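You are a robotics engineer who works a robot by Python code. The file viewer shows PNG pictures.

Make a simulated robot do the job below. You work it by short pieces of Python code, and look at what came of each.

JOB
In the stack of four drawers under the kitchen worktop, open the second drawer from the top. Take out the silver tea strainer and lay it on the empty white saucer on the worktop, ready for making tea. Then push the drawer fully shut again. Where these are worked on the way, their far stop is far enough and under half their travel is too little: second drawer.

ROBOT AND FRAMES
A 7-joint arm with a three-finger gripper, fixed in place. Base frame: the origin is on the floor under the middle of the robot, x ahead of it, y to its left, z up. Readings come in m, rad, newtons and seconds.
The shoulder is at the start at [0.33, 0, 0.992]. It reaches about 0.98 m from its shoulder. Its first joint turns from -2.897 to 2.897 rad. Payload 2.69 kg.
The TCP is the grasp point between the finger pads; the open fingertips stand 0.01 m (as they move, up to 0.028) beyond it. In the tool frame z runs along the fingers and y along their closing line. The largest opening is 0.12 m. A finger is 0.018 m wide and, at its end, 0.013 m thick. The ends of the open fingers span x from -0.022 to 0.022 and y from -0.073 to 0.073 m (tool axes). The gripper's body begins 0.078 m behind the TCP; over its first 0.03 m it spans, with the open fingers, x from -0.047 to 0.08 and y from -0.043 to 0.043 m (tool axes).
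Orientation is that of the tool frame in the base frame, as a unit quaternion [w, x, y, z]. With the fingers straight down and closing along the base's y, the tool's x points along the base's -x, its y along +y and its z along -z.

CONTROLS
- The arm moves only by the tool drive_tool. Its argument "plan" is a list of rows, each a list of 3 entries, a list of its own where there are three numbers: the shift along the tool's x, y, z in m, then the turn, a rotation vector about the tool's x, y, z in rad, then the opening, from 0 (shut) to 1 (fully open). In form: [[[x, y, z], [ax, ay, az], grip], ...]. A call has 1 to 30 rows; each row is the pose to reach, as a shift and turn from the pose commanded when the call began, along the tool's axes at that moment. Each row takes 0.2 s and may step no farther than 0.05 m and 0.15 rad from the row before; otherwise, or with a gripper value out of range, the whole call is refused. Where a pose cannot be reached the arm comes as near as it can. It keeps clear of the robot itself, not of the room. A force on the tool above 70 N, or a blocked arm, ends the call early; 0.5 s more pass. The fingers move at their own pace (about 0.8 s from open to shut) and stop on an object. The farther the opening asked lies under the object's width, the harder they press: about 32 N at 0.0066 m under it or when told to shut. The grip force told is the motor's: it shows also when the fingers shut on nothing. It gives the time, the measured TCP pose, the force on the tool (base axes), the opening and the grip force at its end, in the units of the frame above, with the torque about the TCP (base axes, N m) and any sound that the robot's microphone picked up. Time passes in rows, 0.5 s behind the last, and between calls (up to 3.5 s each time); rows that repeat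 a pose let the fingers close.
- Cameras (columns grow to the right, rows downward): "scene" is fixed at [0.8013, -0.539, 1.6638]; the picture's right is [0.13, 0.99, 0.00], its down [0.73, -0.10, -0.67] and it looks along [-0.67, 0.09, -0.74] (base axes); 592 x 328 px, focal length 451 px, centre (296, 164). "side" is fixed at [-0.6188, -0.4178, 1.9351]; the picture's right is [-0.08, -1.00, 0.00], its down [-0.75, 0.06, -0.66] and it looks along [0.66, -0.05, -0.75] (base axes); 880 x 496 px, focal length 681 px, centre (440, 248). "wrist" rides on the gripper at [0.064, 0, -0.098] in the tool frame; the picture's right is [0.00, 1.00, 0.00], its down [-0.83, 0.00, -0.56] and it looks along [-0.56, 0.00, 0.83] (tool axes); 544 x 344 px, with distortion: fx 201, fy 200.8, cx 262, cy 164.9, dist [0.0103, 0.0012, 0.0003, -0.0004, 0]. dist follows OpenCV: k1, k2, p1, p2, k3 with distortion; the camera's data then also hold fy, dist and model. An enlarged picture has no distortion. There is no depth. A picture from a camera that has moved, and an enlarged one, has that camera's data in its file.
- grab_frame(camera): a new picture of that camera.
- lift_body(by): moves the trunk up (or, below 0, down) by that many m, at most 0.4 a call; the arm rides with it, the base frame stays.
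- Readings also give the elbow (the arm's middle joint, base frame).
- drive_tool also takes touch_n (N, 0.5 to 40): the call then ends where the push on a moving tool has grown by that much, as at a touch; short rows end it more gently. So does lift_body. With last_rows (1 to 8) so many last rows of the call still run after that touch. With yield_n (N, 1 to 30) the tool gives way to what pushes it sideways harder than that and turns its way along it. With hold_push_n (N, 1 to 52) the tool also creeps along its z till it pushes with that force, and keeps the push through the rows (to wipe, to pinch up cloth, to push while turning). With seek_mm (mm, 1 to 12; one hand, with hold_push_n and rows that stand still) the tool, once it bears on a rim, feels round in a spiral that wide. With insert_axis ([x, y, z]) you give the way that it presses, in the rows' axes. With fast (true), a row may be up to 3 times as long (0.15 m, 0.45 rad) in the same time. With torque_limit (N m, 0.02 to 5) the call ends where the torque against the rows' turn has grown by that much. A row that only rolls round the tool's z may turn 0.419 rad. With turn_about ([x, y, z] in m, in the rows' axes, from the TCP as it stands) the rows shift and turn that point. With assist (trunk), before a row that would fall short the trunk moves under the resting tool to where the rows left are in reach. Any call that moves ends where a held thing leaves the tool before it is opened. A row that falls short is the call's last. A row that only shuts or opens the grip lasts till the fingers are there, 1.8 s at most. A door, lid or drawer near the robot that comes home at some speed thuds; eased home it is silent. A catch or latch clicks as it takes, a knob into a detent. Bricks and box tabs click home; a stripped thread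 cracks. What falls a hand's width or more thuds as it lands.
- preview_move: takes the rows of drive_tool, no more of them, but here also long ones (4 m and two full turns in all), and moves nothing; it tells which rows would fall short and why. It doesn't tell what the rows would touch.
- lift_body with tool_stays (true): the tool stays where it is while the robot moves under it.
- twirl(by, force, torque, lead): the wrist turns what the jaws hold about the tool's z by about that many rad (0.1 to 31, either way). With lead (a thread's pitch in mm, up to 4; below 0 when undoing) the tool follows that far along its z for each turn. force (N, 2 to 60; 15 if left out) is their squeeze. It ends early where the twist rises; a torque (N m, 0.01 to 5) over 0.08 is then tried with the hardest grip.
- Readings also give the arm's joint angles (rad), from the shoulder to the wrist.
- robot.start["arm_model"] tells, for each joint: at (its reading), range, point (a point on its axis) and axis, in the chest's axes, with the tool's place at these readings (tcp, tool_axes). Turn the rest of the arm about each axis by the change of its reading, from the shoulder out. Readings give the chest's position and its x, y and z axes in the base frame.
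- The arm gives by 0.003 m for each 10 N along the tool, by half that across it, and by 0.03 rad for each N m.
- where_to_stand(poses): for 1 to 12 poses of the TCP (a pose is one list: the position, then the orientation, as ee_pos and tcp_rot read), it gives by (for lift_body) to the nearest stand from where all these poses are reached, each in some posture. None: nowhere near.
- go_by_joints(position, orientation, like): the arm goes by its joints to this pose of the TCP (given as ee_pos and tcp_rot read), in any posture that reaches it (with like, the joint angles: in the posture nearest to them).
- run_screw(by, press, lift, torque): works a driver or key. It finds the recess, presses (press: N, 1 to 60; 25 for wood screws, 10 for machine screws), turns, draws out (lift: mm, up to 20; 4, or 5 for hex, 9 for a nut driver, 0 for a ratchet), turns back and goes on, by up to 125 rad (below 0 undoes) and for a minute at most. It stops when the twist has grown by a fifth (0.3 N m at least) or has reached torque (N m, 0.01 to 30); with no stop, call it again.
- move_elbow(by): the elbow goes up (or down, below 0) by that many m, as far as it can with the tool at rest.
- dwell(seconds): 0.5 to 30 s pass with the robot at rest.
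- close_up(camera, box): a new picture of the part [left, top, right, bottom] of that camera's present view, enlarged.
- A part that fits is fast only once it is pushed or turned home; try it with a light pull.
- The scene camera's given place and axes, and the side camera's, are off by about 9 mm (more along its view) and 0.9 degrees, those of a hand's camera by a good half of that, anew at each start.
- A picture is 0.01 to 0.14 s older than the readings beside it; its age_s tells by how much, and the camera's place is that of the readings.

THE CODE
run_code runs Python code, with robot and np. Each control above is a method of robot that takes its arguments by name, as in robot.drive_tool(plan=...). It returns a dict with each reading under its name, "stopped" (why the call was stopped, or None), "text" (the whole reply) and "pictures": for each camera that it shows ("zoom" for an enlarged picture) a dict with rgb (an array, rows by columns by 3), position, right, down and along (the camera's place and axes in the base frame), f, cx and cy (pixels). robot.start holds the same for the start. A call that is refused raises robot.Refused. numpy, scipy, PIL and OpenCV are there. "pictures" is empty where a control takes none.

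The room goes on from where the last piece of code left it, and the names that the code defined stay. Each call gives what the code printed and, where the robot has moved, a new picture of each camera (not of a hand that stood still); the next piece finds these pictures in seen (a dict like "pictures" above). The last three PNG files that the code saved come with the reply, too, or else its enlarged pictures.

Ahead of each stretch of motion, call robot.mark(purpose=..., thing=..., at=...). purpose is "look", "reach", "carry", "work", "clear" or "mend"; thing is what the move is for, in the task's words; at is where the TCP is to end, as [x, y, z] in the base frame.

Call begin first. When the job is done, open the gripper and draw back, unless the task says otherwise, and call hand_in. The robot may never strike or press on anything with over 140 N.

Request:
begin()

```text
The code runs in /workdir/runs/start0.
clock: 0.0
ee_pos: [0.3944, -0.2965, 1.1825]
tcp_rot: [0.0, 0.001, 1.0, 0.0]
contact_force: [0.2, -0.1, 0.3]
wrist_torque: [0.0, 0.01, -0.01]
width: 0.1199
grasp_force: 0.0
joint angles: [0.967, -0.225, -0.307, 1.791, -0.068, 1.566, -1.265]
elbow: [0.2925, 0.0353, 1.3819]
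trunk travel left (down, up): [-0.288, 0.298]
chest position: [0.3309, -0.0007, 0.9893]
chest axes: [[1.0, 0.0, -0.0008], [0.0, 1.0, 0.0001], [0.0008, -0.0001, 1.0]]
at 0 s; pictures: scene, wrist, side
```

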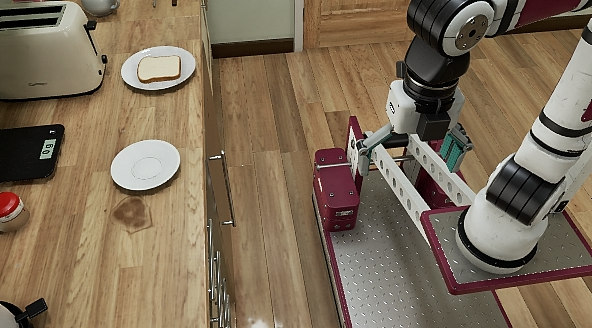

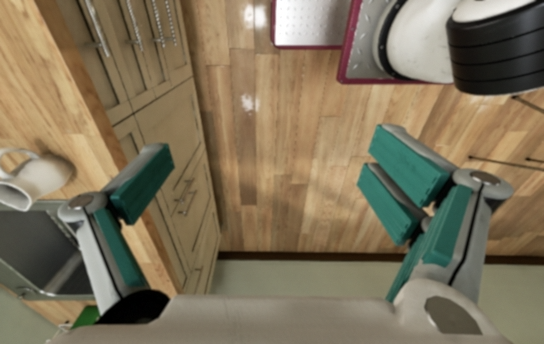

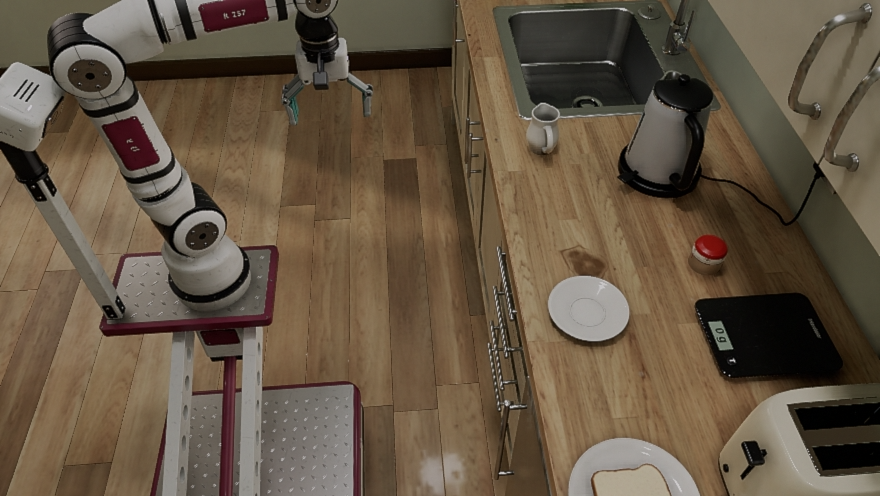

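```python
print(robot.start.keys())
print(robot.start['arm_model'])
for k,v in robot.start['pictures'].items():
    print(k,{a:(b if a!='rgb' else b.shape) for a,b in v.items()})
from PIL import Image
z1=robot.close_up(camera='side',box=[440,220,660,496])
z2=robot.close_up(camera='scene',box=[160,130,300,328])
z3=robot.close_up(camera='wrist',box=[50,0,250,130])
for z in (z1,z2,z3):
    print({a:(b if a!='rgb' else b.shape) for a,b in z['pictures']['zoom'].items()})
```

```text
dict_keys(['stopped', 'text', 'clock', 'ee_pos', 'tcp_rot', 'contact_force', 'wrist_torque', 'width', 'grasp_force', 'joint angles', 'elbow', 'trunk travel left (down, up)', 'chest position', 'chest axes', 'pictures', 'arm_model'])
{'at': [0.96726, -0.22532, -0.30648, 1.79053, -0.06737, 1.56626, -1.26624], 'range': [[-2.86234, 2.86234], [-1.46608, 2.05949], [-2.56563, 2.56563], [0.03491, 2.56563], [-2.86234, 2.86234], [-2.00713, 2.00713], [-3.00197, 3.00197]], 'point': [[-0.0007, 0.0001, -0.1563], [-0.0008, 0.0001, 0.0015], [-0.0158, 0.0218, 0.1162], [-0.0401, 0.0363, 0.392], [-0.0092, -0.0708, 0.4299], [0.0618, -0.2965, 0.429], [0.0618, -0.2965, 0.359]], 'axis': [[0.0008, -0.0001, -1.0], [0.8233, 0.5675, 0.0006], [-0.1276, 0.1841, 0.9746], [0.9518, 0.299, 0.0681], [0.3, -0.9539, -0.0041], [0.9539, 0.3, 0.0007], [0.0008, -0.0001, -1.0]], 'slides': [False, False, False, False, False, False, False], 'tcp': [0.062, -0.2965, 0.1936], 'tool_axes': [[-1.0, -0.0001, -0.0008], [-0.0001, 1.0, -0.0001], [0.0008, -0.0001, -1.0]]}
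scene {'position': array([ 0.8013, -0.539 ,  1.6638]), 'right': array([0.1312, 0.9914, 0.    ]), 'down': array([ 0.7316, -0.0968, -0.6748]), 'along': array([-0.6689,  0.0885, -0.738 ]), 'f': 450.6, 'cx': 296.0, 'cy': 164.0, 'age_s': 0.112, 'rgb': (328, 592, 3)}
wrist {'position': array([ 0.3292, -0.2965,  1.2791]), 'right': array([-3.9e-03,  1.0e+00, -1.0e-04]), 'down': array([0.8317, 0.0033, 0.5553]), 'along': array([ 0.5553,  0.0021, -0.8317]), 'f': 201.0, 'cx': 262.0, 'cy': 164.9, 'fy': 200.8, 'dist': array([ 0.0103,  0.0012,  0.0003, -0.0004,  0.    ]), 'model': 'radial', 'age_s': 0.101, 'rgb': (344, 544, 3)}
side {'position': array([-0.6188, -0.4178,  1.9351]), 'right': array([-0.0753, -0.9972,  0.    ]), 'down': array([-0.7453,  0.0563, -0.6644]), 'along': array([ 0.6625, -0.05  , -0.7474]), 'f': 681.4, 'cx': 440.0, 'cy': 248.0, 'age_s': 0.104, 'rgb': (496, 880, 3)}
{'position': array([-0.6188, -0.4178,  1.9351]), 'right': array([-0.0753, -0.9972,  0.    ]), 'down': array([-0.7453,  0.0563, -0.6644]), 'along': array([ 0.6625, -0.05  , -0.7474]), 'f': 1224.5, 'cx': 242.3, 'cy': 50.3, 'age_s': 0.104, 'rgb': (496, 880, 3)}
{'position': array([ 0.8013, -0.539 ,  1.6638]), 'right': array([0.1312, 0.9914, 0.    ]), 'down': array([ 0.7316, -0.0968, -0.6748]), 'along': array([-0.6689,  0.0885, -0.738 ]), 'f': 746.4, 'cx': 405.3, 'cy': 56.3, 'age_s': 0.112, 'rgb': (328, 592, 3)}
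{'position': array([ 0.3292, -0.2965,  1.2791]), 'right': array([-3.9e-03,  1.0e+00, -1.0e-04]), 'down': array([0.8317, 0.0033, 0.5553]), 'along': array([ 0.5553,  0.0021, -0.8317]), 'f': 536.8, 'cx': 566.9, 'cy': 437.7, 'age_s': 0.101, 'rgb': (346, 544, 3)}
at 0 s; pictures: 002_zoom.png, 003_zoom.png, 004_zoom.png
```

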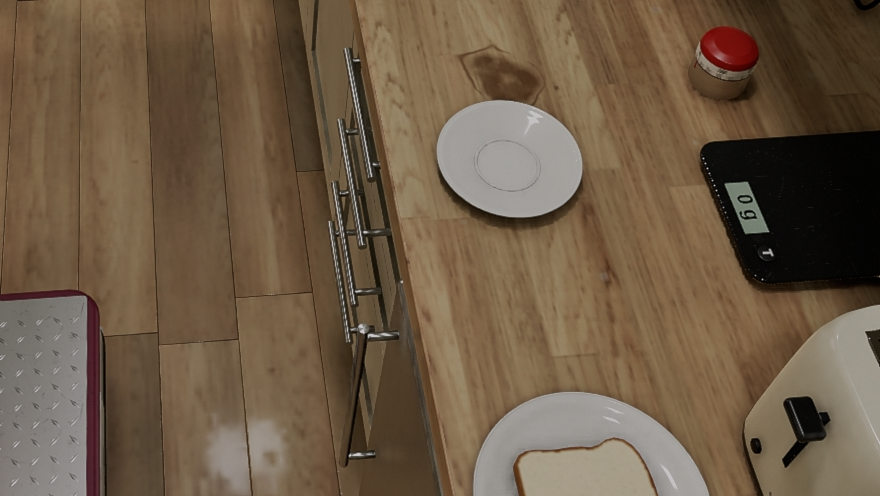

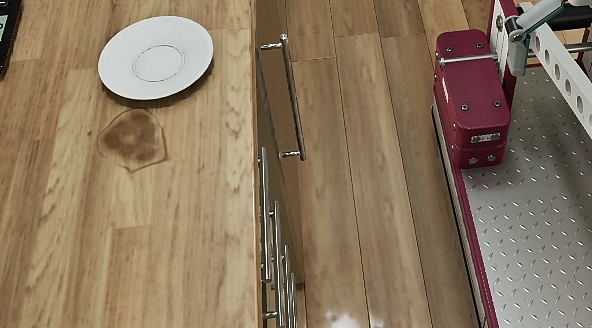

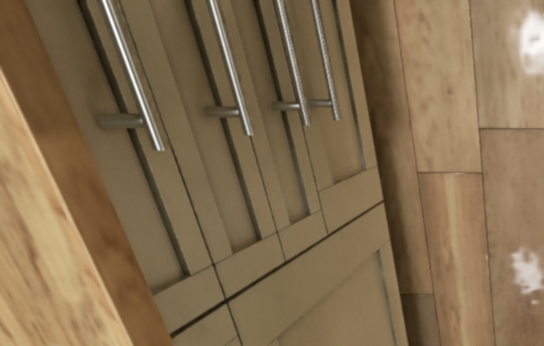

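```python
import cv2
from scipy.spatial.transform import Rotation as Rot
def zoom(cam,box):
    return robot.close_up(camera=cam,box=box)['pictures']['zoom']
def ray(p,u,v):
    f=p['f']; fy=p.get('fy',f)
    x=(u-p['cx'])/f; y=(v-p['cy'])/fy
    if 'dist' in p:
        K=np.array([[f,0,p['cx']],[0,fy,p['cy']],[0,0,1]])
        x,y=cv2.undistortPoints(np.array([[[u,v]]],float),K,np.array(p['dist']))[0,0]
    d=np.array(p['along'])+x*np.array(p['right'])+y*np.array(p['down'])
    return np.array(p['position']),d/np.linalg.norm(d)
def tri(*rays):
    A=np.zeros((3,3));b=np.zeros(3)
    for o,d in rays:
        M=np.eye(3)-np.outer(d,d);A+=M;b+=M@o
    X=np.linalg.solve(A,b)
    return X,[round(float(np.linalg.norm(np.cross(X-o,d))),4) for o,d in rays]
def proj(p,X):
    d=np.array(X)-p['position']; z=d@p['along']
    x=d@p['right']/z;y=d@p['down']/z
    if 'dist' in p:
        k1,k2,p1,p2,k3=p['dist'];r2=x*x+y*y;s=1+k1*r2+k2*r2*r2
        x,y=x*s+2*p1*x*y+p2*(r2+2*x*x),y*s+p1*(r2+2*y*y)+2*p2*x*y
    return np.array([p['cx']+p['f']*x,p['cy']+p.get('fy',p['f'])*y])
def onplane(p,u,v,ax,val):
    o,d=ray(p,u,v);return o+d*(val-o[ax])/d[ax]
np.set_printoptions(precision=4,suppress=True)
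A=zoom('side',[470,235,550,425])
B=zoom('scene',[180,208,260,328])
C=zoom('wrist',[75,0,195,75])
```

```text
at 0 s; pictures: 005_zoom.png, 006_zoom.png, 007_zoom.png
```

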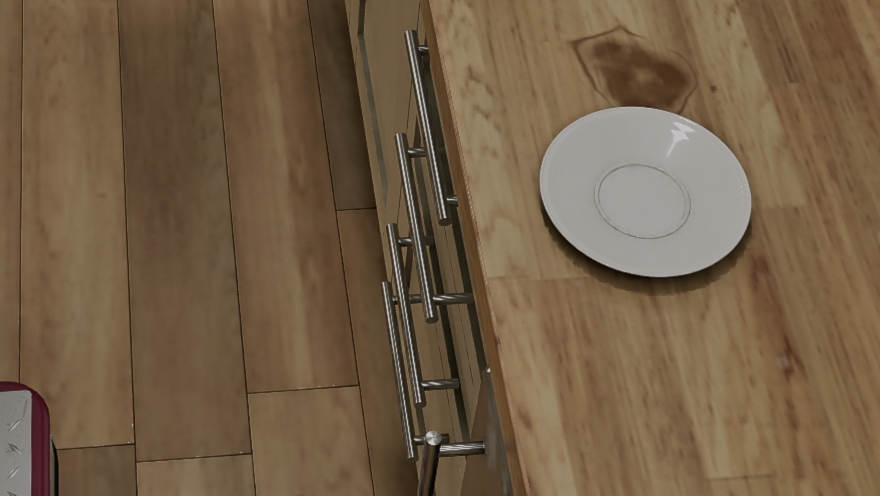

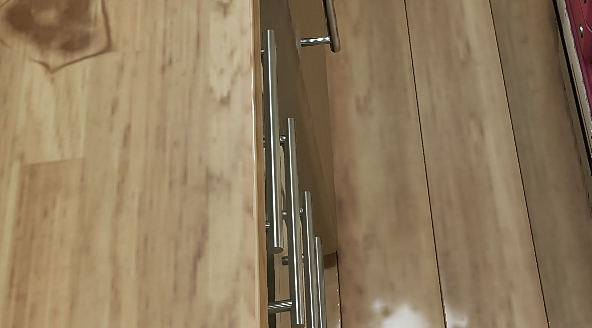

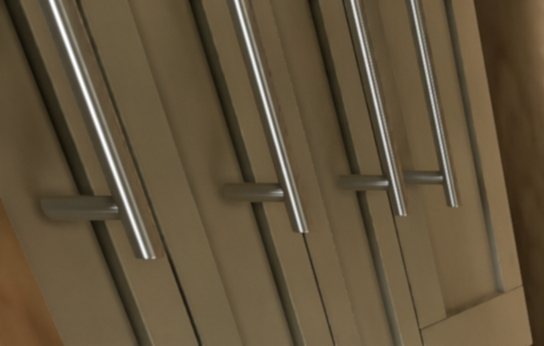

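```python
far_A=[(411,32),(401,134),(391,225),(386,283)]
near_A=[(445,222),(431,320),(420,404),(411,458)]
near_B=[(270,31),(290,119),(307,192),(318,237)]
far_B=[(277,250),(298,325),None,None]
far_C=[(147,258),(301,232),(400,215),(452,206)]
for i in range(4):
    print(i,'near',*tri(ray(A,*near_A[i]),ray(B,*near_B[i])))
    print(i,'far AC',*tri(ray(A,*far_A[i]),ray(C,*far_C[i])))
    if far_B[i]:
        print(i,'far AB',*tri(ray(A,*far_A[i]),ray(B,*far_B[i])))
        print(i,'far BC',*tri(ray(C,*far_C[i]),ray(B,*far_B[i])))
        print(i,'far ABC',*tri(ray(A,*far_A[i]),ray(B,*far_B[i]),ray(C,*far_C[i])))
S=robot.start['pictures']
print('saucer',tri(ray(S['side'],589,308),ray(S['scene'],145.5,164.5)))
print('saucer well',tri(ray(A,642,201),ray(S['scene'],146.5,168)))
D=zoom('scene',[100,130,220,210])
E=zoom('side',[440,0,640,250])
```

```text
0 near [ 0.1751 -0.6392  0.8094] [0.0157, 0.0157]
0 far AC [ 0.3786 -0.6228  0.7981] [0.0029, 0.0029]
0 far AB [ 0.373  -0.6371  0.809 ] [0.0136, 0.0136]
0 far BC [ 0.3703 -0.6436  0.7831] [0.0145, 0.0145]
0 far ABC [ 0.3752 -0.6329  0.8   ] [0.009, 0.0199, 0.0123]
1 near [ 0.1749 -0.6394  0.6698] [0.0165, 0.0165]
1 far AC [ 0.3788 -0.622   0.6574] [0.0037, 0.0037]
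1 far AB [ 0.3718 -0.6377  0.6711] [0.0145, 0.0145]
1 far BC [ 0.3692 -0.6427  0.6399] [0.0169, 0.0169]
1 far ABC [ 0.3745 -0.6323  0.6611] [0.0086, 0.0221, 0.0145]
2 near [ 0.175  -0.6398  0.5316] [0.0166, 0.0166]
2 far AC [ 0.3786 -0.6207  0.516 ] [0.0035, 0.0035]
3 near [ 0.1749 -0.6389  0.4327] [0.0174, 0.0174]
3 far AC [ 0.3787 -0.6206  0.4145] [0.0043, 0.0043]
saucer (array([ 0.1046, -0.7611,  0.9358]), [0.0162, 0.0162])
saucer well (array([ 0.1044, -0.7609,  0.924 ]), [0.0171, 0.0171])
at 0 s; pictures: 008_zoom.png, 009_zoom.png
```

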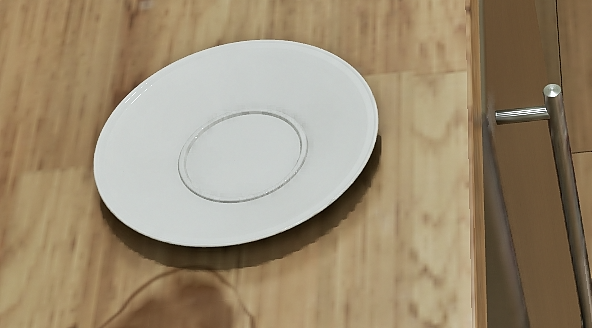

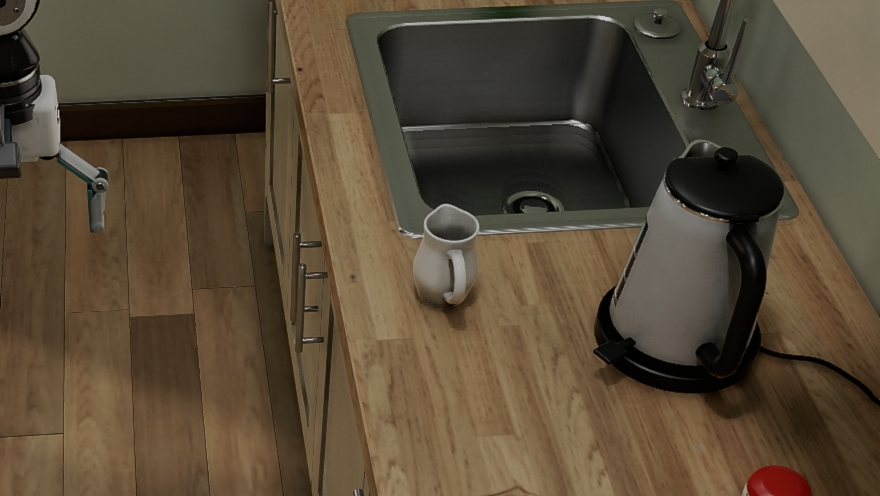

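```python
F=zoom('side',[265,40,395,130])
G=zoom('scene',[340,90,490,200])
H=zoom('wrist',[0,0,544,344])
```

```text
at 0 s; pictures: 010_zoom.png, 011_zoom.png, 012_zoom.png
```

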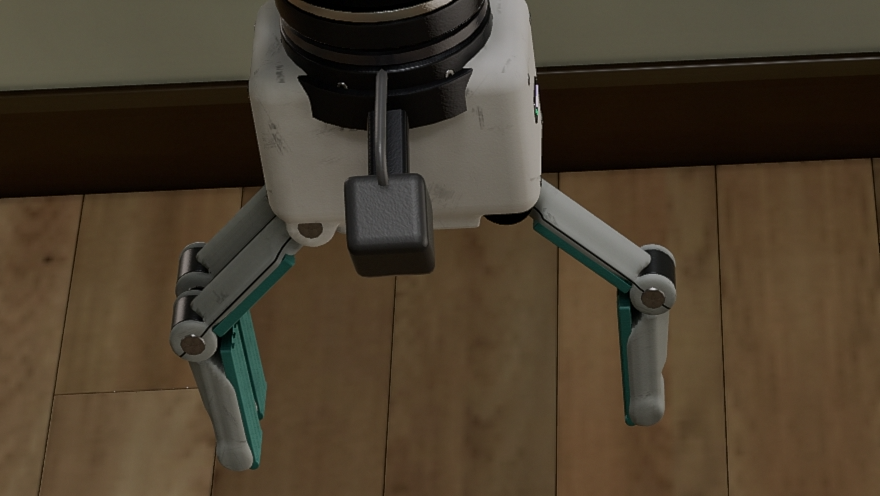

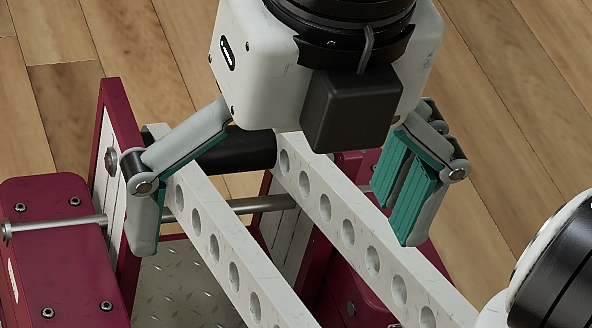

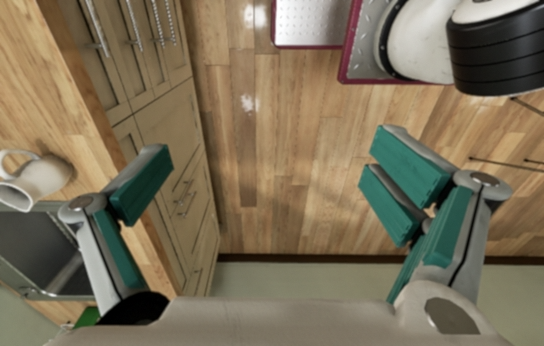

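```python
def Rq(q): return Rot.from_quat([q[1],q[2],q[3],q[0]]).as_matrix()
p0=np.array(robot.start['ee_pos']);R0=Rq(robot.start['tcp_rot'])
pts={'thumb in +x':[0.009,-0.06,0.01],'thumb in -x':[-0.009,-0.06,0.01],'f +x':[0.022,0.06,0.01],'f -x':[-0.022,0.06,0.01],'f+ in':[0.004,0.06,0.01],'f- in':[-0.004,0.06,0.01],'cam':[0.064,0,-0.098]}
ims=[]
for nm,P in (('F',F),('G',G),('W',S['wrist'])):
    im=cv2.resize(P['rgb'].copy(),None,fx=2,fy=2,interpolation=cv2.INTER_CUBIC)
    for k,t in pts.items():
        if nm=='W' and k=='cam': continue
        uv=proj(P,p0+R0@np.array(t));print(nm,k,uv)
        cv2.circle(im,(int(uv[0]*2),int(uv[1]*2)),4,(255,0,0),-1)
    Image.fromarray(im).save(nm+'.png')
```

```text
F thumb in +x [629.4142 420.2825]
F thumb in -x [629.4271 386.7426]
F f +x [258.3195 461.831 ]
F f -x [267.0284 379.0554]
F f+ in [261.9321 427.4938]
F f- in [263.5153 412.4457]
F cam [395.9497 249.1248]
G thumb in +x [199.6234 240.1304]
G thumb in -x [209.2942 267.9338]
G f +x [425.4256 197.943 ]
G f -x [459.2798 263.8016]
G f+ in [438.9122 224.1794]
G f- in [445.0646 236.148 ]
G cam [329.006  -16.5184]
W thumb in +x [160.5685 143.4537]
W thumb in -x [168.2687 168.3589]
W f +x [368.9564 123.93  ]
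W f -x [349.4475 184.8809]
W f+ in [360.0069 151.8139]
W f- in [356.4957 162.7895]
at 0 s; pictures: F.png, G.png, W.png
```

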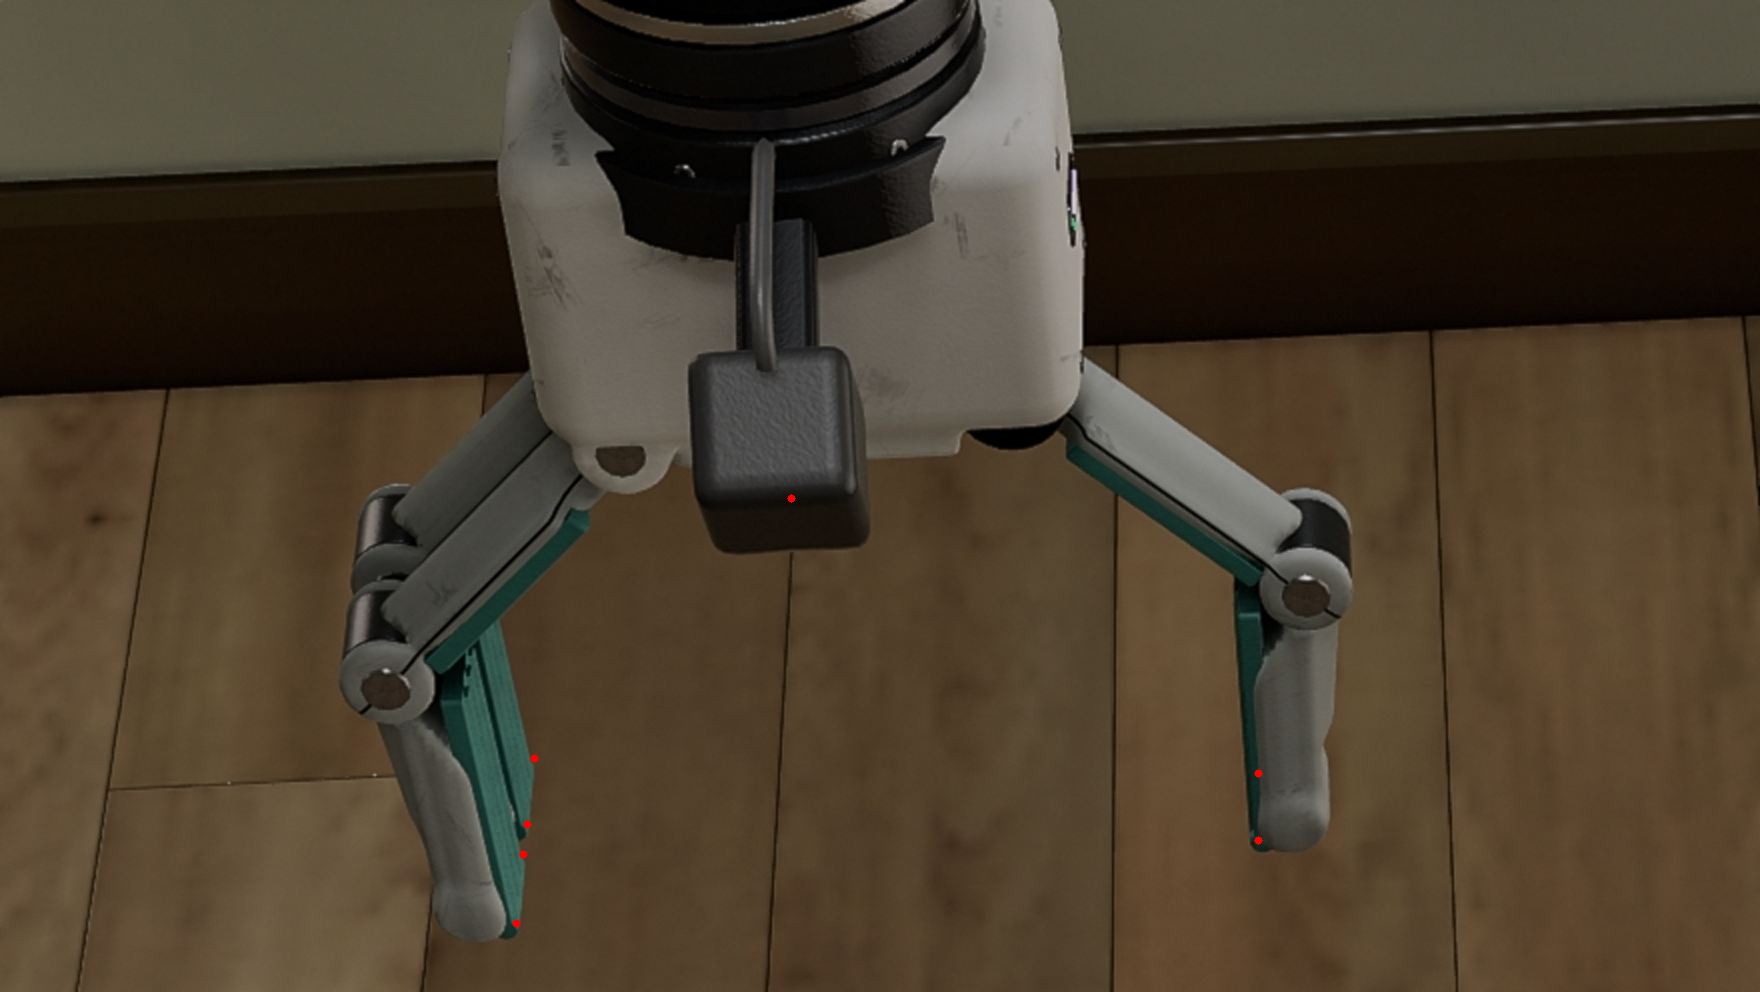

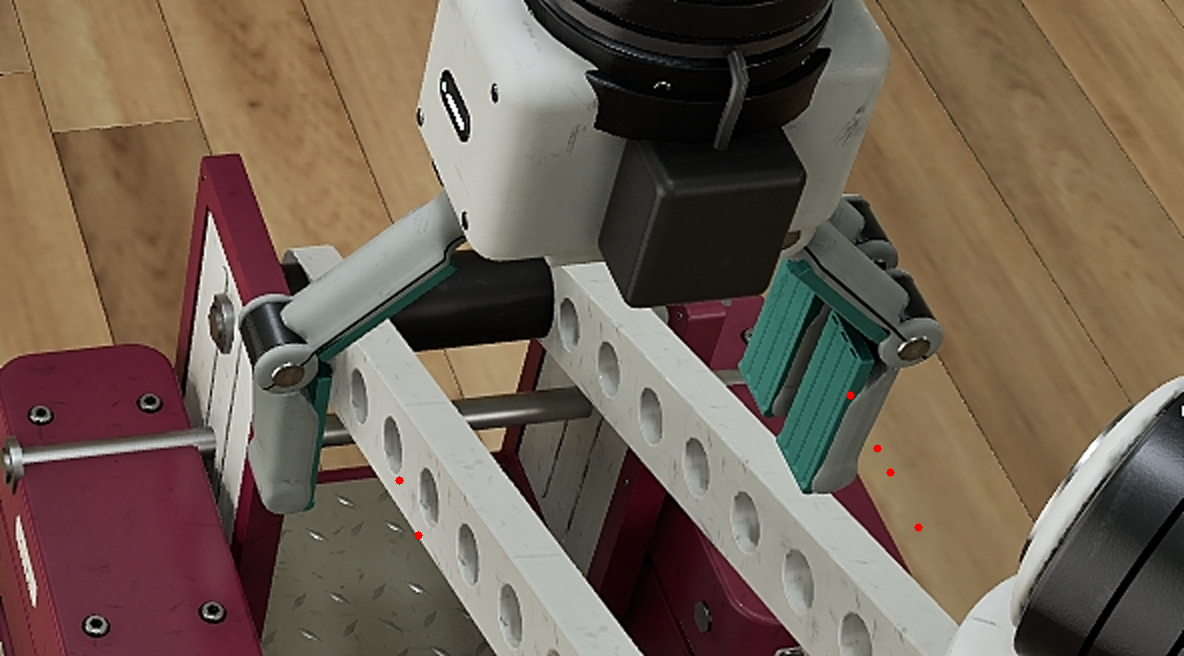

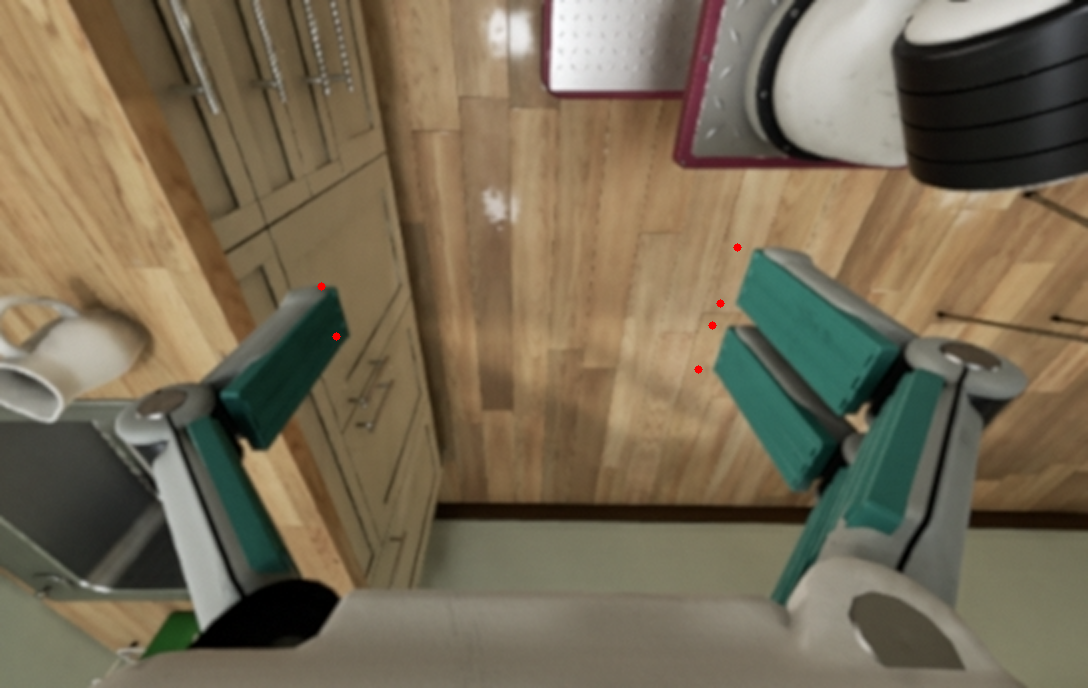

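```python
from scipy.optimize import least_squares
corr={'scene':np.zeros(6),'side':np.zeros(6),'wrist':np.zeros(6)}
def fix(p,cam,c=None):
    c=corr[cam] if c is None else c
    M=np.array([p['right'],p['down'],p['along']]).T
    M2=M@Rot.from_rotvec(c[3:]).as_matrix()
    q=dict(p);q['position']=np.array(p['position'])+M@c[:3]
    q['right'],q['down'],q['along']=M2.T
    return q
T=lambda t:p0+R0@np.array(t)
W0=S['wrist']
known=[('side',F,(627,424),T(pts['thumb in +x']),4),('side',F,(258,467),T(pts['f +x']),4),('side',F,(266,383),T(pts['f -x']),4),('side',F,(263,418),T(pts['f- in']),4),
('scene',G,(157,254),T(pts['thumb in -x']),3),('scene',G,(403,246),T(pts['f -x']),3),('scene',G,(388,220),T(pts['f- in']),3),('scene',G,(382,208),T(pts['f+ in']),3),('scene',G,(369,183),T(pts['f +x']),3),
('wrist',W0,(167,144),T(pts['thumb in +x']),1.5),('wrist',W0,(174,168),T(pts['thumb in -x']),1.5),('wrist',W0,(377.5,124.5),T(pts['f +x']),1.5),('wrist',W0,(368.5,151),T(pts['f+ in']),1.5),('wrist',W0,(364,163.5),T(pts['f- in']),1.5),('wrist',W0,(357.5,185),T(pts['f -x']),1.5)]
obs=[]
for i in range(4):
    obs+= [('n%d'%i,'side',A,near_A[i],2),('n%d'%i,'scene',B,near_B[i],2),('f%d'%i,'side',A,far_A[i],2),('f%d'%i,'wrist',C,far_C[i],2)]
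    if far_B[i]: obs.append(('f%d'%i,'scene',B,far_B[i],2))
obs+=[('well','side',A,(642.5,201),2),('well','scene',D,(243,157),2),('vh','side',A,(433,438),2),('vh','scene',D,(552,91),2)]
def BA(extra=None):
    names=sorted({o[0] for o in obs});cams=list(corr)
    X0=[tri(*[ray(fix(o[2],o[1]),*o[3]) for o in obs if o[0]==n])[0] for n in names]
    x0=np.concatenate([corr[c] for c in cams]+X0)
    def un(x): return {c:x[6*i:6*i+6] for i,c in enumerate(cams)},{n:x[18+3*i:21+3*i] for i,n in enumerate(names)}
    def res(x):
        cs,X=un(x);r=[]
        for c in cams:
            s=0.55 if c=='wrist' else 1
            r+=list(cs[c]/(s*np.array([.007,.007,.012,.012,.012,.012])))
        for c,P,uv,Y,s in known: r+=list((proj(fix(P,c,cs[c]),Y)-uv)/s)
        for n,c,P,uv,s in obs: r+=list((proj(fix(P,c,cs[c]),X[n])-uv)/s)
        for i in range(4):
            r.append((X['n%d'%i][2]-X['f%d'%i][2])/0.0005)
            if i:
                r+=list((X['n%d'%i]-X['n0'])[:2]/0.0007);r+=list((X['f%d'%i]-X['f0'])[:2]/0.0007)
        if extra: r+=list(extra(cs,X))
        return np.array(r)
    s=least_squares(res,x0,x_scale=0.01)
    cs,X=un(s.x);corr.update(cs)
    sd=np.sqrt(np.diag(np.linalg.inv(s.jac.T@s.jac)))
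    print('cost',s.cost,'max',np.abs(s.fun).max());print(cs)
    for i,n in enumerate(names): print(n,X[n],sd[18+3*i:21+3*i])
    return X
X=BA()
```

```text
cost 6.650432239619201 max 1.7375065320870924
{'scene': array([ 0.0107,  0.0015, -0.0046, -0.0065,  0.0209,  0.0094]), 'side': array([-0.0009, -0.0033, -0.0058, -0.0027,  0.0013,  0.0022]), 'wrist': array([-0.0034, -0.0001,  0.0011,  0.    , -0.0061, -0.0027])}
f0 [ 0.3773 -0.6257  0.8004] [0.002  0.0026 0.0042]
f1 [ 0.3774 -0.6257  0.6591] [0.002  0.0027 0.0057]
f2 [ 0.3773 -0.6256  0.5173] [0.0021 0.0027 0.0074]
f3 [ 0.3773 -0.6256  0.4158] [0.0022 0.0028 0.0088]
n0 [ 0.1788 -0.6253  0.8004] [0.0025 0.0029 0.0042]
n1 [ 0.1788 -0.6253  0.659 ] [0.0025 0.0029 0.0057]
n2 [ 0.1789 -0.6253  0.5173] [0.0025 0.003  0.0074]
n3 [ 0.1789 -0.6251  0.4158] [0.0025 0.003  0.0088]
vh [-0.0169 -0.5872  0.818 ] [0.0031 0.003  0.0046]
well [ 0.1042 -0.7474  0.9165] [0.0029 0.0035 0.0038]
at 0 s; pictures: none, as the robot has not moved
```

```python
Af,Bf,Cf,Df,Ef=fix(A,'side'),fix(B,'scene'),fix(C,'wrist'),fix(D,'scene'),fix(E,'side')
Sf={k:fix(v,k) for k,v in S.items()}
print('post base',onplane(Af,473,298,2,0.659),onplane(Cf,224,191,2,0.659),onplane(Cf,42,208,2,0.8004))
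for uv in [(431,0),(488,280),(527,496)]:
    print('edge side',onplane(Af,*uv,2,0.91))
print('edge scene',onplane(Bf,250,0,2,0.91),onplane(Bf,256,328,2,0.91))
print('edge wrist',onplane(Sf['wrist'],33,0,2,0.91),onplane(Sf['wrist'],178,293,2,0.91))
print('platform',tri(ray(Sf['side'],277,247),ray(Sf['scene'],450,288),ray(Sf['wrist'],338,82)))
print('platform',tri(ray(Sf['side'],271,316),ray(Sf['scene'],421,213)))
print('base',tri(ray(Sf['side'],360,384),ray(Sf['wrist'],272,47)))
Z3=fix(z3['pictures']['zoom'],'wrist')
for uv in [(213,265),(277,233),(321,210),(228,300),(383,202),(170,335)]:
    print('gaps',onplane(Z3,*uv,1,-0.66))
def pose_rows(p_from,R_from,poses,grips):
    return [[list(map(float,R_from.T@(np.array(p)-p_from))),list(map(float,Rot.from_matrix(R_from.T@R).as_rotvec())),float(g)] for (p,R),g in zip(poses,grips)]
def quat(R):
    q=Rot.from_matrix(R).as_quat();return [float(q[3]),float(q[0]),float(q[1]),float(q[2])]
Rdown=np.diag([-1.,1,-1])
def Rtilt(deg): return Rot.from_euler('x',-deg,degrees=True).as_matrix()@Rdown
hc=np.array([0.278,-0.6255,0.659])
for th in (30,35,40,45):
    R=Rtilt(th)
    poses=[(hc-R[:,2]*0.1,R),(hc,R)]+[(hc+[0,d,0],R) for d in (0.1,0.2,0.25,0.28,0.31,0.34,0.37,0.4)]
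    print(th,R[:,2],robot.preview_move(plan=pose_rows(p0,R0,poses,[0.3]*len(poses)))['text'])
    print(robot.where_to_stand(poses=[list(map(float,p))+quat(R) for p,R in poses[:8]])['text'])
```

```text
post base [ 0.1971 -0.664   0.659 ] [ 0.3569 -0.6631  0.659 ] [ 0.3575 -0.6644  0.8004]
edge side [ 0.3141 -0.6263  0.91  ]
edge side [ 0.0509 -0.6282  0.91  ]
edge side [-0.1111 -0.6263  0.91  ]
edge scene [ 0.2271 -0.6275  0.91  ] [ 0.4821 -0.6278  0.91  ]
edge wrist [ 0.2981 -0.6248  0.91  ] [ 1.1653 -0.62    0.91  ]
platform (array([ 0.4238, -0.1319,  0.7941]), [0.0025, 0.0035, 0.0025])
platform (array([ 0.23  , -0.1325,  0.7967]), [0.0006, 0.0006])
base (array([ 0.392 , -0.2637,  0.2273]), [0.0022, 0.0022])
gaps [ 0.4865 -0.66    0.7336]
gaps [ 0.4877 -0.66    0.5928]
gaps [ 0.4877 -0.66    0.4534]
gaps [ 0.5241 -0.66    0.7297]
gaps [ 0.5268 -0.66    0.1714]
gaps [ 0.5223 -0.66    0.8269]
30 [ 0.    -0.5   -0.866] would fall short: row 6, 7, 8, 9, 10 (row 6: joint 4 at its end (1 is at the shoulder); short by 0.025 m and 0.0 rad; the last pose is in reach with the trunk moved by 0.15 m; with assist the robot looks for a place from which the rows are in reach)
by: 0.2
35 [ 0.     -0.5736 -0.8192] would fall short: row 5, 6, 7, 8, 9, 10 (row 5: joint 4 at its end (1 is at the shoulder); short by 0.007 m and 0.0 rad; the last pose is in reach with the trunk moved by 0.15 m; with assist the robot looks for a place from which the rows are in reach)
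by: 0.2
40 [ 0.     -0.6428 -0.766 ] would fall short: row 5, 6, 7, 8, 9, 10 (row 5: joint 4 at its end (1 is at the shoulder); short by 0.016 m and 0.0 rad; the last pose is in reach with the trunk moved by 0.15 m; with assist the robot looks for a place from which the rows are in reach)
by: 0.2
45 [ 0.     -0.7071 -0.7071] would fall short: row 5, 6, 7, 8, 9, 10 (row 5: joint 4 at its end (1 is at the shoulder); short by 0.021 m and 0.0 rad; the last pose is in reach with the trunk moved by 0.15 m; with assist the robot looks for a place from which the rows are in reach)
by: 0.2
at 0 s; pictures: scene, wrist, side
```

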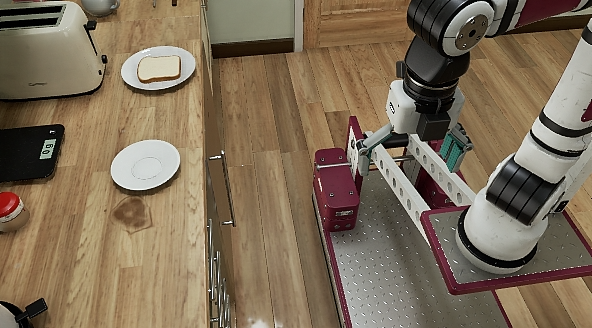

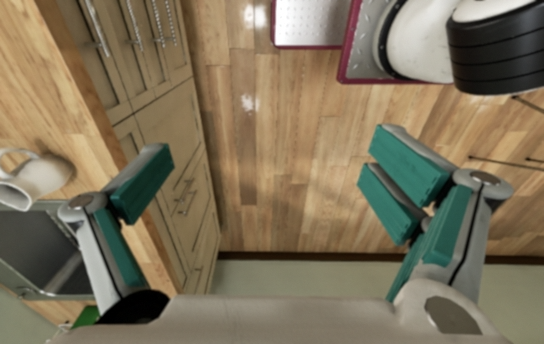

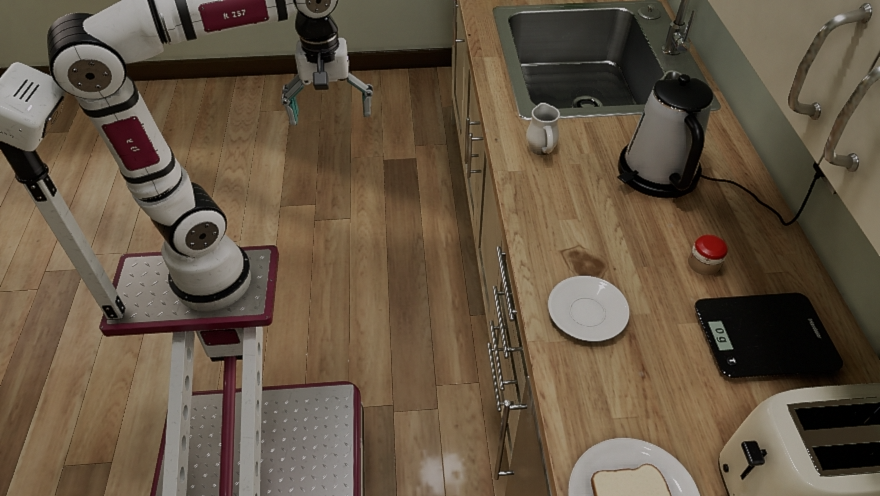

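```python
robot.mark(purpose='reach',thing='second drawer',at=[float(v) for v in p0])
r=robot.lift_body(by=0.22,tool_stays=True)
print(r['text'])
pc=np.array(r['ee_pos']);Rc=Rq(r['tcp_rot'])
for th in (30,35,40,45):
    R=Rtilt(th)
    poses=[(hc-R[:,2]*0.1,R),(hc,R)]+[(hc+[0,d,0],R) for d in (0.1,0.2,0.25,0.28,0.31,0.34,0.37,0.4,0.43)]
    print(th,robot.preview_move(plan=pose_rows(pc,Rc,poses,[0.3]*len(poses)))['text'])
```

```text
clock: 3.8
ee_pos: [0.3934, -0.2974, 1.1823]
tcp_rot: [-0.001, 0.001, 1.0, 0.0]
contact_force: [0.5, -0.6, -0.4]
wrist_torque: [0.01, 0.02, 0.0]
width: 0.1199
grasp_force: 0.1
joint angles: [0.827, 0.054, -0.15, 2.168, 0.009, 0.922, -0.983]
elbow: [0.2271, -0.0484, 1.5999]
trunk travel left (down, up): [-0.508, 0.078]
chest position: [0.1921, 0.0001, 1.2072]
chest axes: [[1.0, 0.0, -0.0003], [0.0, 1.0, 0.0002], [0.0003, -0.0002, 1.0]]
30 every row is in reach
35 every row is in reach
40 every row is in reach
45 every row is in reach
at 4 s; pictures: scene, wrist, side
```

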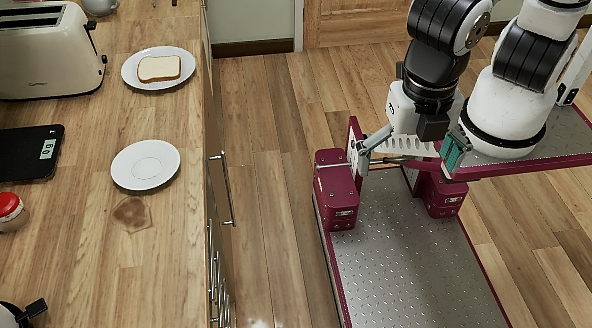

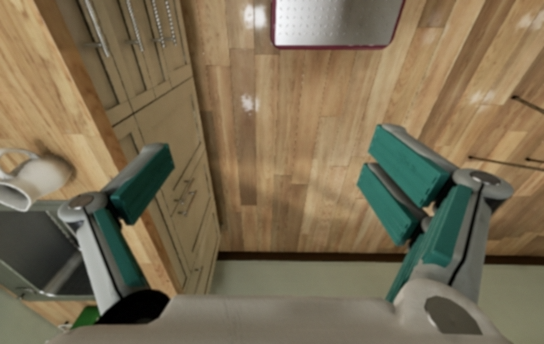

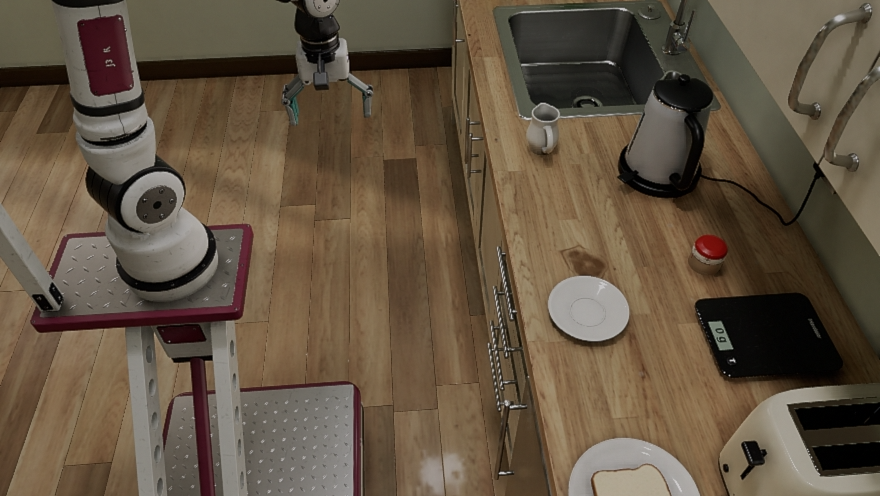

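```python
from scipy.spatial.transform import Slerp
cur={'p':pc,'R':Rc,'g':1.0,'r':r}
def show(r):
    print({k:r[k] for k in ('stopped','clock','ee_pos','tcp_rot','contact_force','wrist_torque','width','grasp_force','joint angles','elbow','chest position') if k in r})
    for l in r['text'].split('\n'):
        if l.split(':')[0] not in ('clock','ee_pos','tcp_rot','contact_force','wrist_torque','width','grasp_force','joint angles','elbow','chest position','chest axes','trunk travel left (down, up)'): print('>>',l)
def path(way,R1,g1=None,step=0.04,astep=0.11,n=None,ease=True,rot_span=(0,1),g_span=(0,1),start=None):
    # Bezier curve through control points, evenly timed with eased ends
    ps,Rs,gs=(cur['p'],cur['R'],cur['g']) if start is None else start
    P=np.array([ps]+[np.array(w,float) for w in way])
    def bez(t):
        Q=P.copy()
        while len(Q)>1: Q=Q[:-1]*(1-t)+Q[1:]*t
        return Q[0]
    cv=np.array([bez(t) for t in np.linspace(0,1,200)]);L=np.r_[0,np.cumsum(np.linalg.norm(np.diff(cv,axis=0),axis=1))]
    ang=Rot.from_matrix(Rs.T@R1).magnitude()
    if n is None: n=int(np.ceil(max(L[-1]/step,ang/astep/(rot_span[1]-rot_span[0]),1)*(1.2 if ease else 1)))
    w=np.ones(n)
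    if ease and n>=4: w=np.minimum(1,np.minimum(np.arange(n)+0.8,np.arange(n)[::-1]+0.6)/(0.2*n))
    s=np.cumsum(w)/w.sum()
    sl=Slerp([0,1],Rot.from_matrix([Rs,R1]));g1=gs if g1 is None else g1
    sp=lambda t,a:float(np.clip((t-a[0])/(a[1]-a[0]),0,1))
    poses=[(np.array([np.interp(t*L[-1],L,cv[:,k]) for k in range(3)]),sl(sp(t,rot_span)).as_matrix()) for t in s]
    return poses,[gs+(g1-gs)*sp(t,g_span) for t in s]
def drive(poses,grips,sync=False,**kw):
    r=robot.drive_tool(plan=pose_rows(cur['p'],cur['R'],poses,grips),**kw)
    if r['stopped'] or sync:
        cur['p']=np.array(r['ee_pos']);cur['R']=Rq(r['tcp_rot'])
    else:
        cur['p'],cur['R']=np.array(poses[-1][0]),poses[-1][1]
    cur['g']=grips[-1];cur['r']=r
    show(r);return r
def prev(poses,grips): 
    t=robot.preview_move(plan=pose_rows(cur['p'],cur['R'],poses,grips))['text'];print(t);return t
Rh=Rtilt(45)
pre=hc-Rh[:,2]*0.08
ps,gs=path([hc-Rh[:,2]*0.25,pre],Rh,0.36,rot_span=(0,0.85),g_span=(0.2,0.8))
print(len(ps))
if 'every row' in prev(ps,gs):
    robot.mark(purpose='reach',thing='second drawer',at=hc.tolist())
    r=drive(ps,gs)
```

```text
17
every row is in reach
{'stopped': None, 'clock': 8.3, 'ee_pos': [0.2796, -0.568, 0.7169], 'tcp_rot': [0.0, -0.001, 0.924, -0.382], 'contact_force': [0.5, 0.7, -0.6], 'wrist_torque': [0.01, 0.01, 0.0], 'width': 0.0433, 'grasp_force': 0.0, 'joint angles': [0.918, 1.517, -0.456, 1.784, 0.087, -0.766, -0.88], 'elbow': [0.4139, -0.3216, 1.1977], 'chest position': [0.1885, -0.0, 1.2116]}
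>> joints allow a turn about the tool's z of: [6.109, -3.316]
at 8 s; pictures: scene, wrist, side
```

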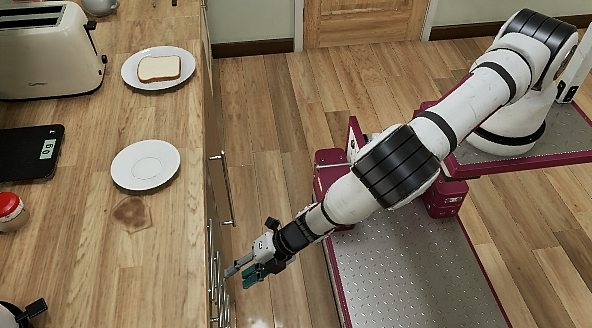

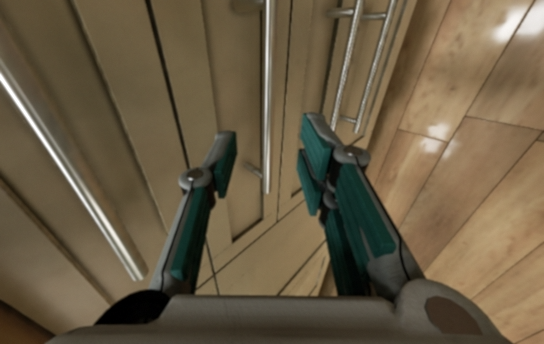

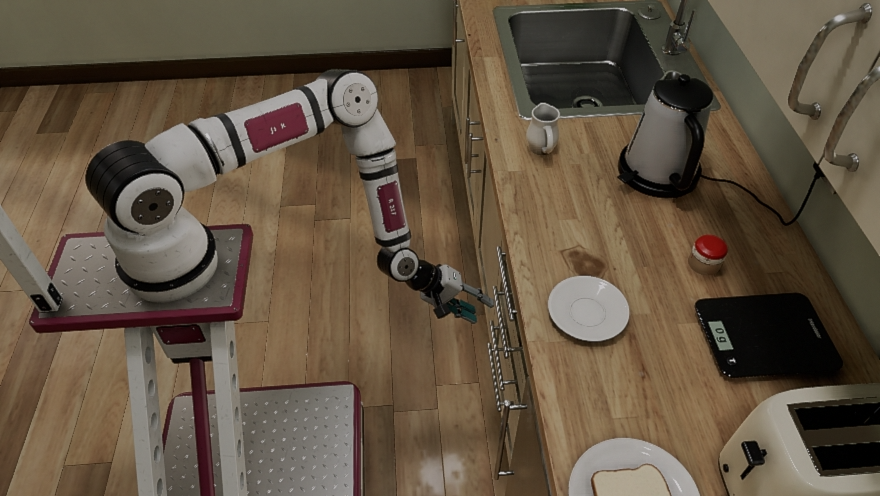

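```python
W1=seen['wrist']
I1=zoom('wrist',[110,140,330,290])
I2=zoom('wrist',[220,0,420,145])
I3=zoom('side',[420,255,540,345])
for n in ('f0','f1','f2','f3'):
    print(n,proj(fix(I1,'wrist'),X[n]),proj(fix(I2,'wrist'),X[n]))
```

```text
f0 [ 82.0945 328.4799] [-162.7625  674.1824]
f1 [377.144  127.0907] [143.3958 465.2108]
f2 [520.5627  29.4439] [292.2143 363.8876]
f3 [584.6946 -14.3733] [358.7608 318.4206]
at 8 s; pictures: 031_zoom.png, 032_zoom.png, 033_zoom.png
```

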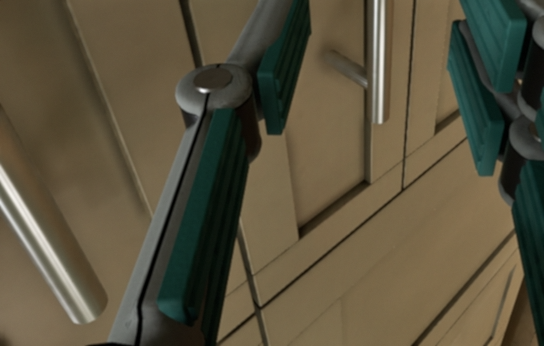

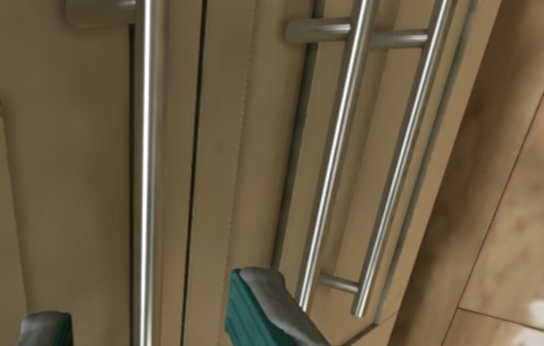

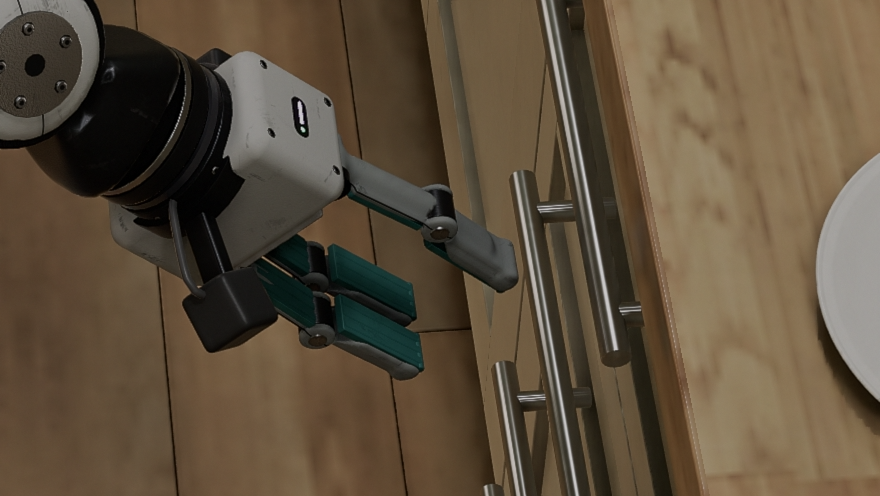

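```python
obs+=[('f0','wrist',I1,(89,309),3),('f1','wrist',I1,(380,120),2),('f3','wrist',I2,(357,315),2)]
obs+=[('f1','side',I3,(522,176),3),('n0','side',I3,(616,356),3),('f2','side',I3,(503,366),3)]
X=BA()
# fingertip depth at this opening
p1=np.array(r['ee_pos']);R1=Rq(r['tcp_rot'])
Y=tri(ray(fix(W1,'wrist'),305,113),ray(fix(I3,'side'),423,371))
print(R1.T@(Y[0]-p1),Y[1])
Y=tri(ray(fix(W1,'wrist'),195,173),ray(fix(I3,'side'),439,234))
print('knuckle',R1.T@(Y[0]-p1),Y[1])
print('post base',onplane(fix(I2,'wrist'),66,8,2,X['f1'][2]),onplane(fix(I1,'wrist'),328,56,2,X['f1'][2]))
```

```text
cost 8.956768713329152 max 1.5892555229698007
{'scene': array([ 0.0105, -0.0002, -0.0094, -0.009 ,  0.0191,  0.0096]), 'side': array([-0.0013, -0.0024, -0.015 , -0.0032,  0.0031,  0.0016]), 'wrist': array([-0.0033,  0.0001,  0.0008,  0.0006, -0.007 , -0.004 ])}
f0 [ 0.3776 -0.6296  0.7966] [0.0014 0.001  0.001 ]
f1 [ 0.3777 -0.6295  0.6537] [0.0015 0.0011 0.0016]
f2 [ 0.3776 -0.6295  0.5108] [0.0016 0.0012 0.0026]
f3 [ 0.3776 -0.6296  0.4091] [0.0016 0.0012 0.0032]
n0 [ 0.1781 -0.6292  0.7967] [0.0017 0.0016 0.0011]
n1 [ 0.1781 -0.6292  0.6537] [0.0018 0.0017 0.0016]
n2 [ 0.1782 -0.6293  0.5108] [0.0018 0.0017 0.0027]
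n3 [ 0.1782 -0.629   0.4091] [0.0018 0.0017 0.0032]
vh [-0.0192 -0.5904  0.8144] [0.0022 0.0022 0.0022]
well [ 0.1027 -0.7516  0.9142] [0.0023 0.0021 0.002 ]
[0.0218 0.0223 0.0266] [0.0004, 0.0004]
knuckle [ 0.0107 -0.0347 -0.0242] [0.0004, 0.0004]
post base [ 0.197  -0.673   0.6537] [ 0.3568 -0.6693  0.6537]
at 8 s; pictures: none, as the robot has not moved
```

```python
hc=(X['f1']+X['n1'])/2
gp=hc-Rh[:,2]*0.008
robot.mark(purpose='reach',thing='second drawer',at=gp.tolist())
ps,gs=path([gp],Rh,0.22,step=0.016,g_span=(0,0.5))
ps.append(ps[-1]);gs.append(0.0)
r=drive(ps,gs)
J=zoom('side',[440,265,560,345])
```

```text
{'stopped': None, 'clock': 10.4, 'ee_pos': [0.2803, -0.6227, 0.6593], 'tcp_rot': [-0.001, -0.001, 0.925, -0.38], 'contact_force': [1.0, 1.5, -0.9], 'wrist_torque': [0.17, 0.05, -0.14], 'width': 0.011, 'grasp_force': 31.9, 'joint angles': [0.991, 1.67, -0.469, 1.461, 0.087, -0.607, -0.881], 'elbow': [0.3832, -0.3345, 1.1387], 'chest position': [0.1885, -0.0, 1.2116]}
>> joints allow a turn about the tool's z of: [5.934, -3.142]
at 10 s; pictures: scene, wrist, side, 035_zoom.png
```

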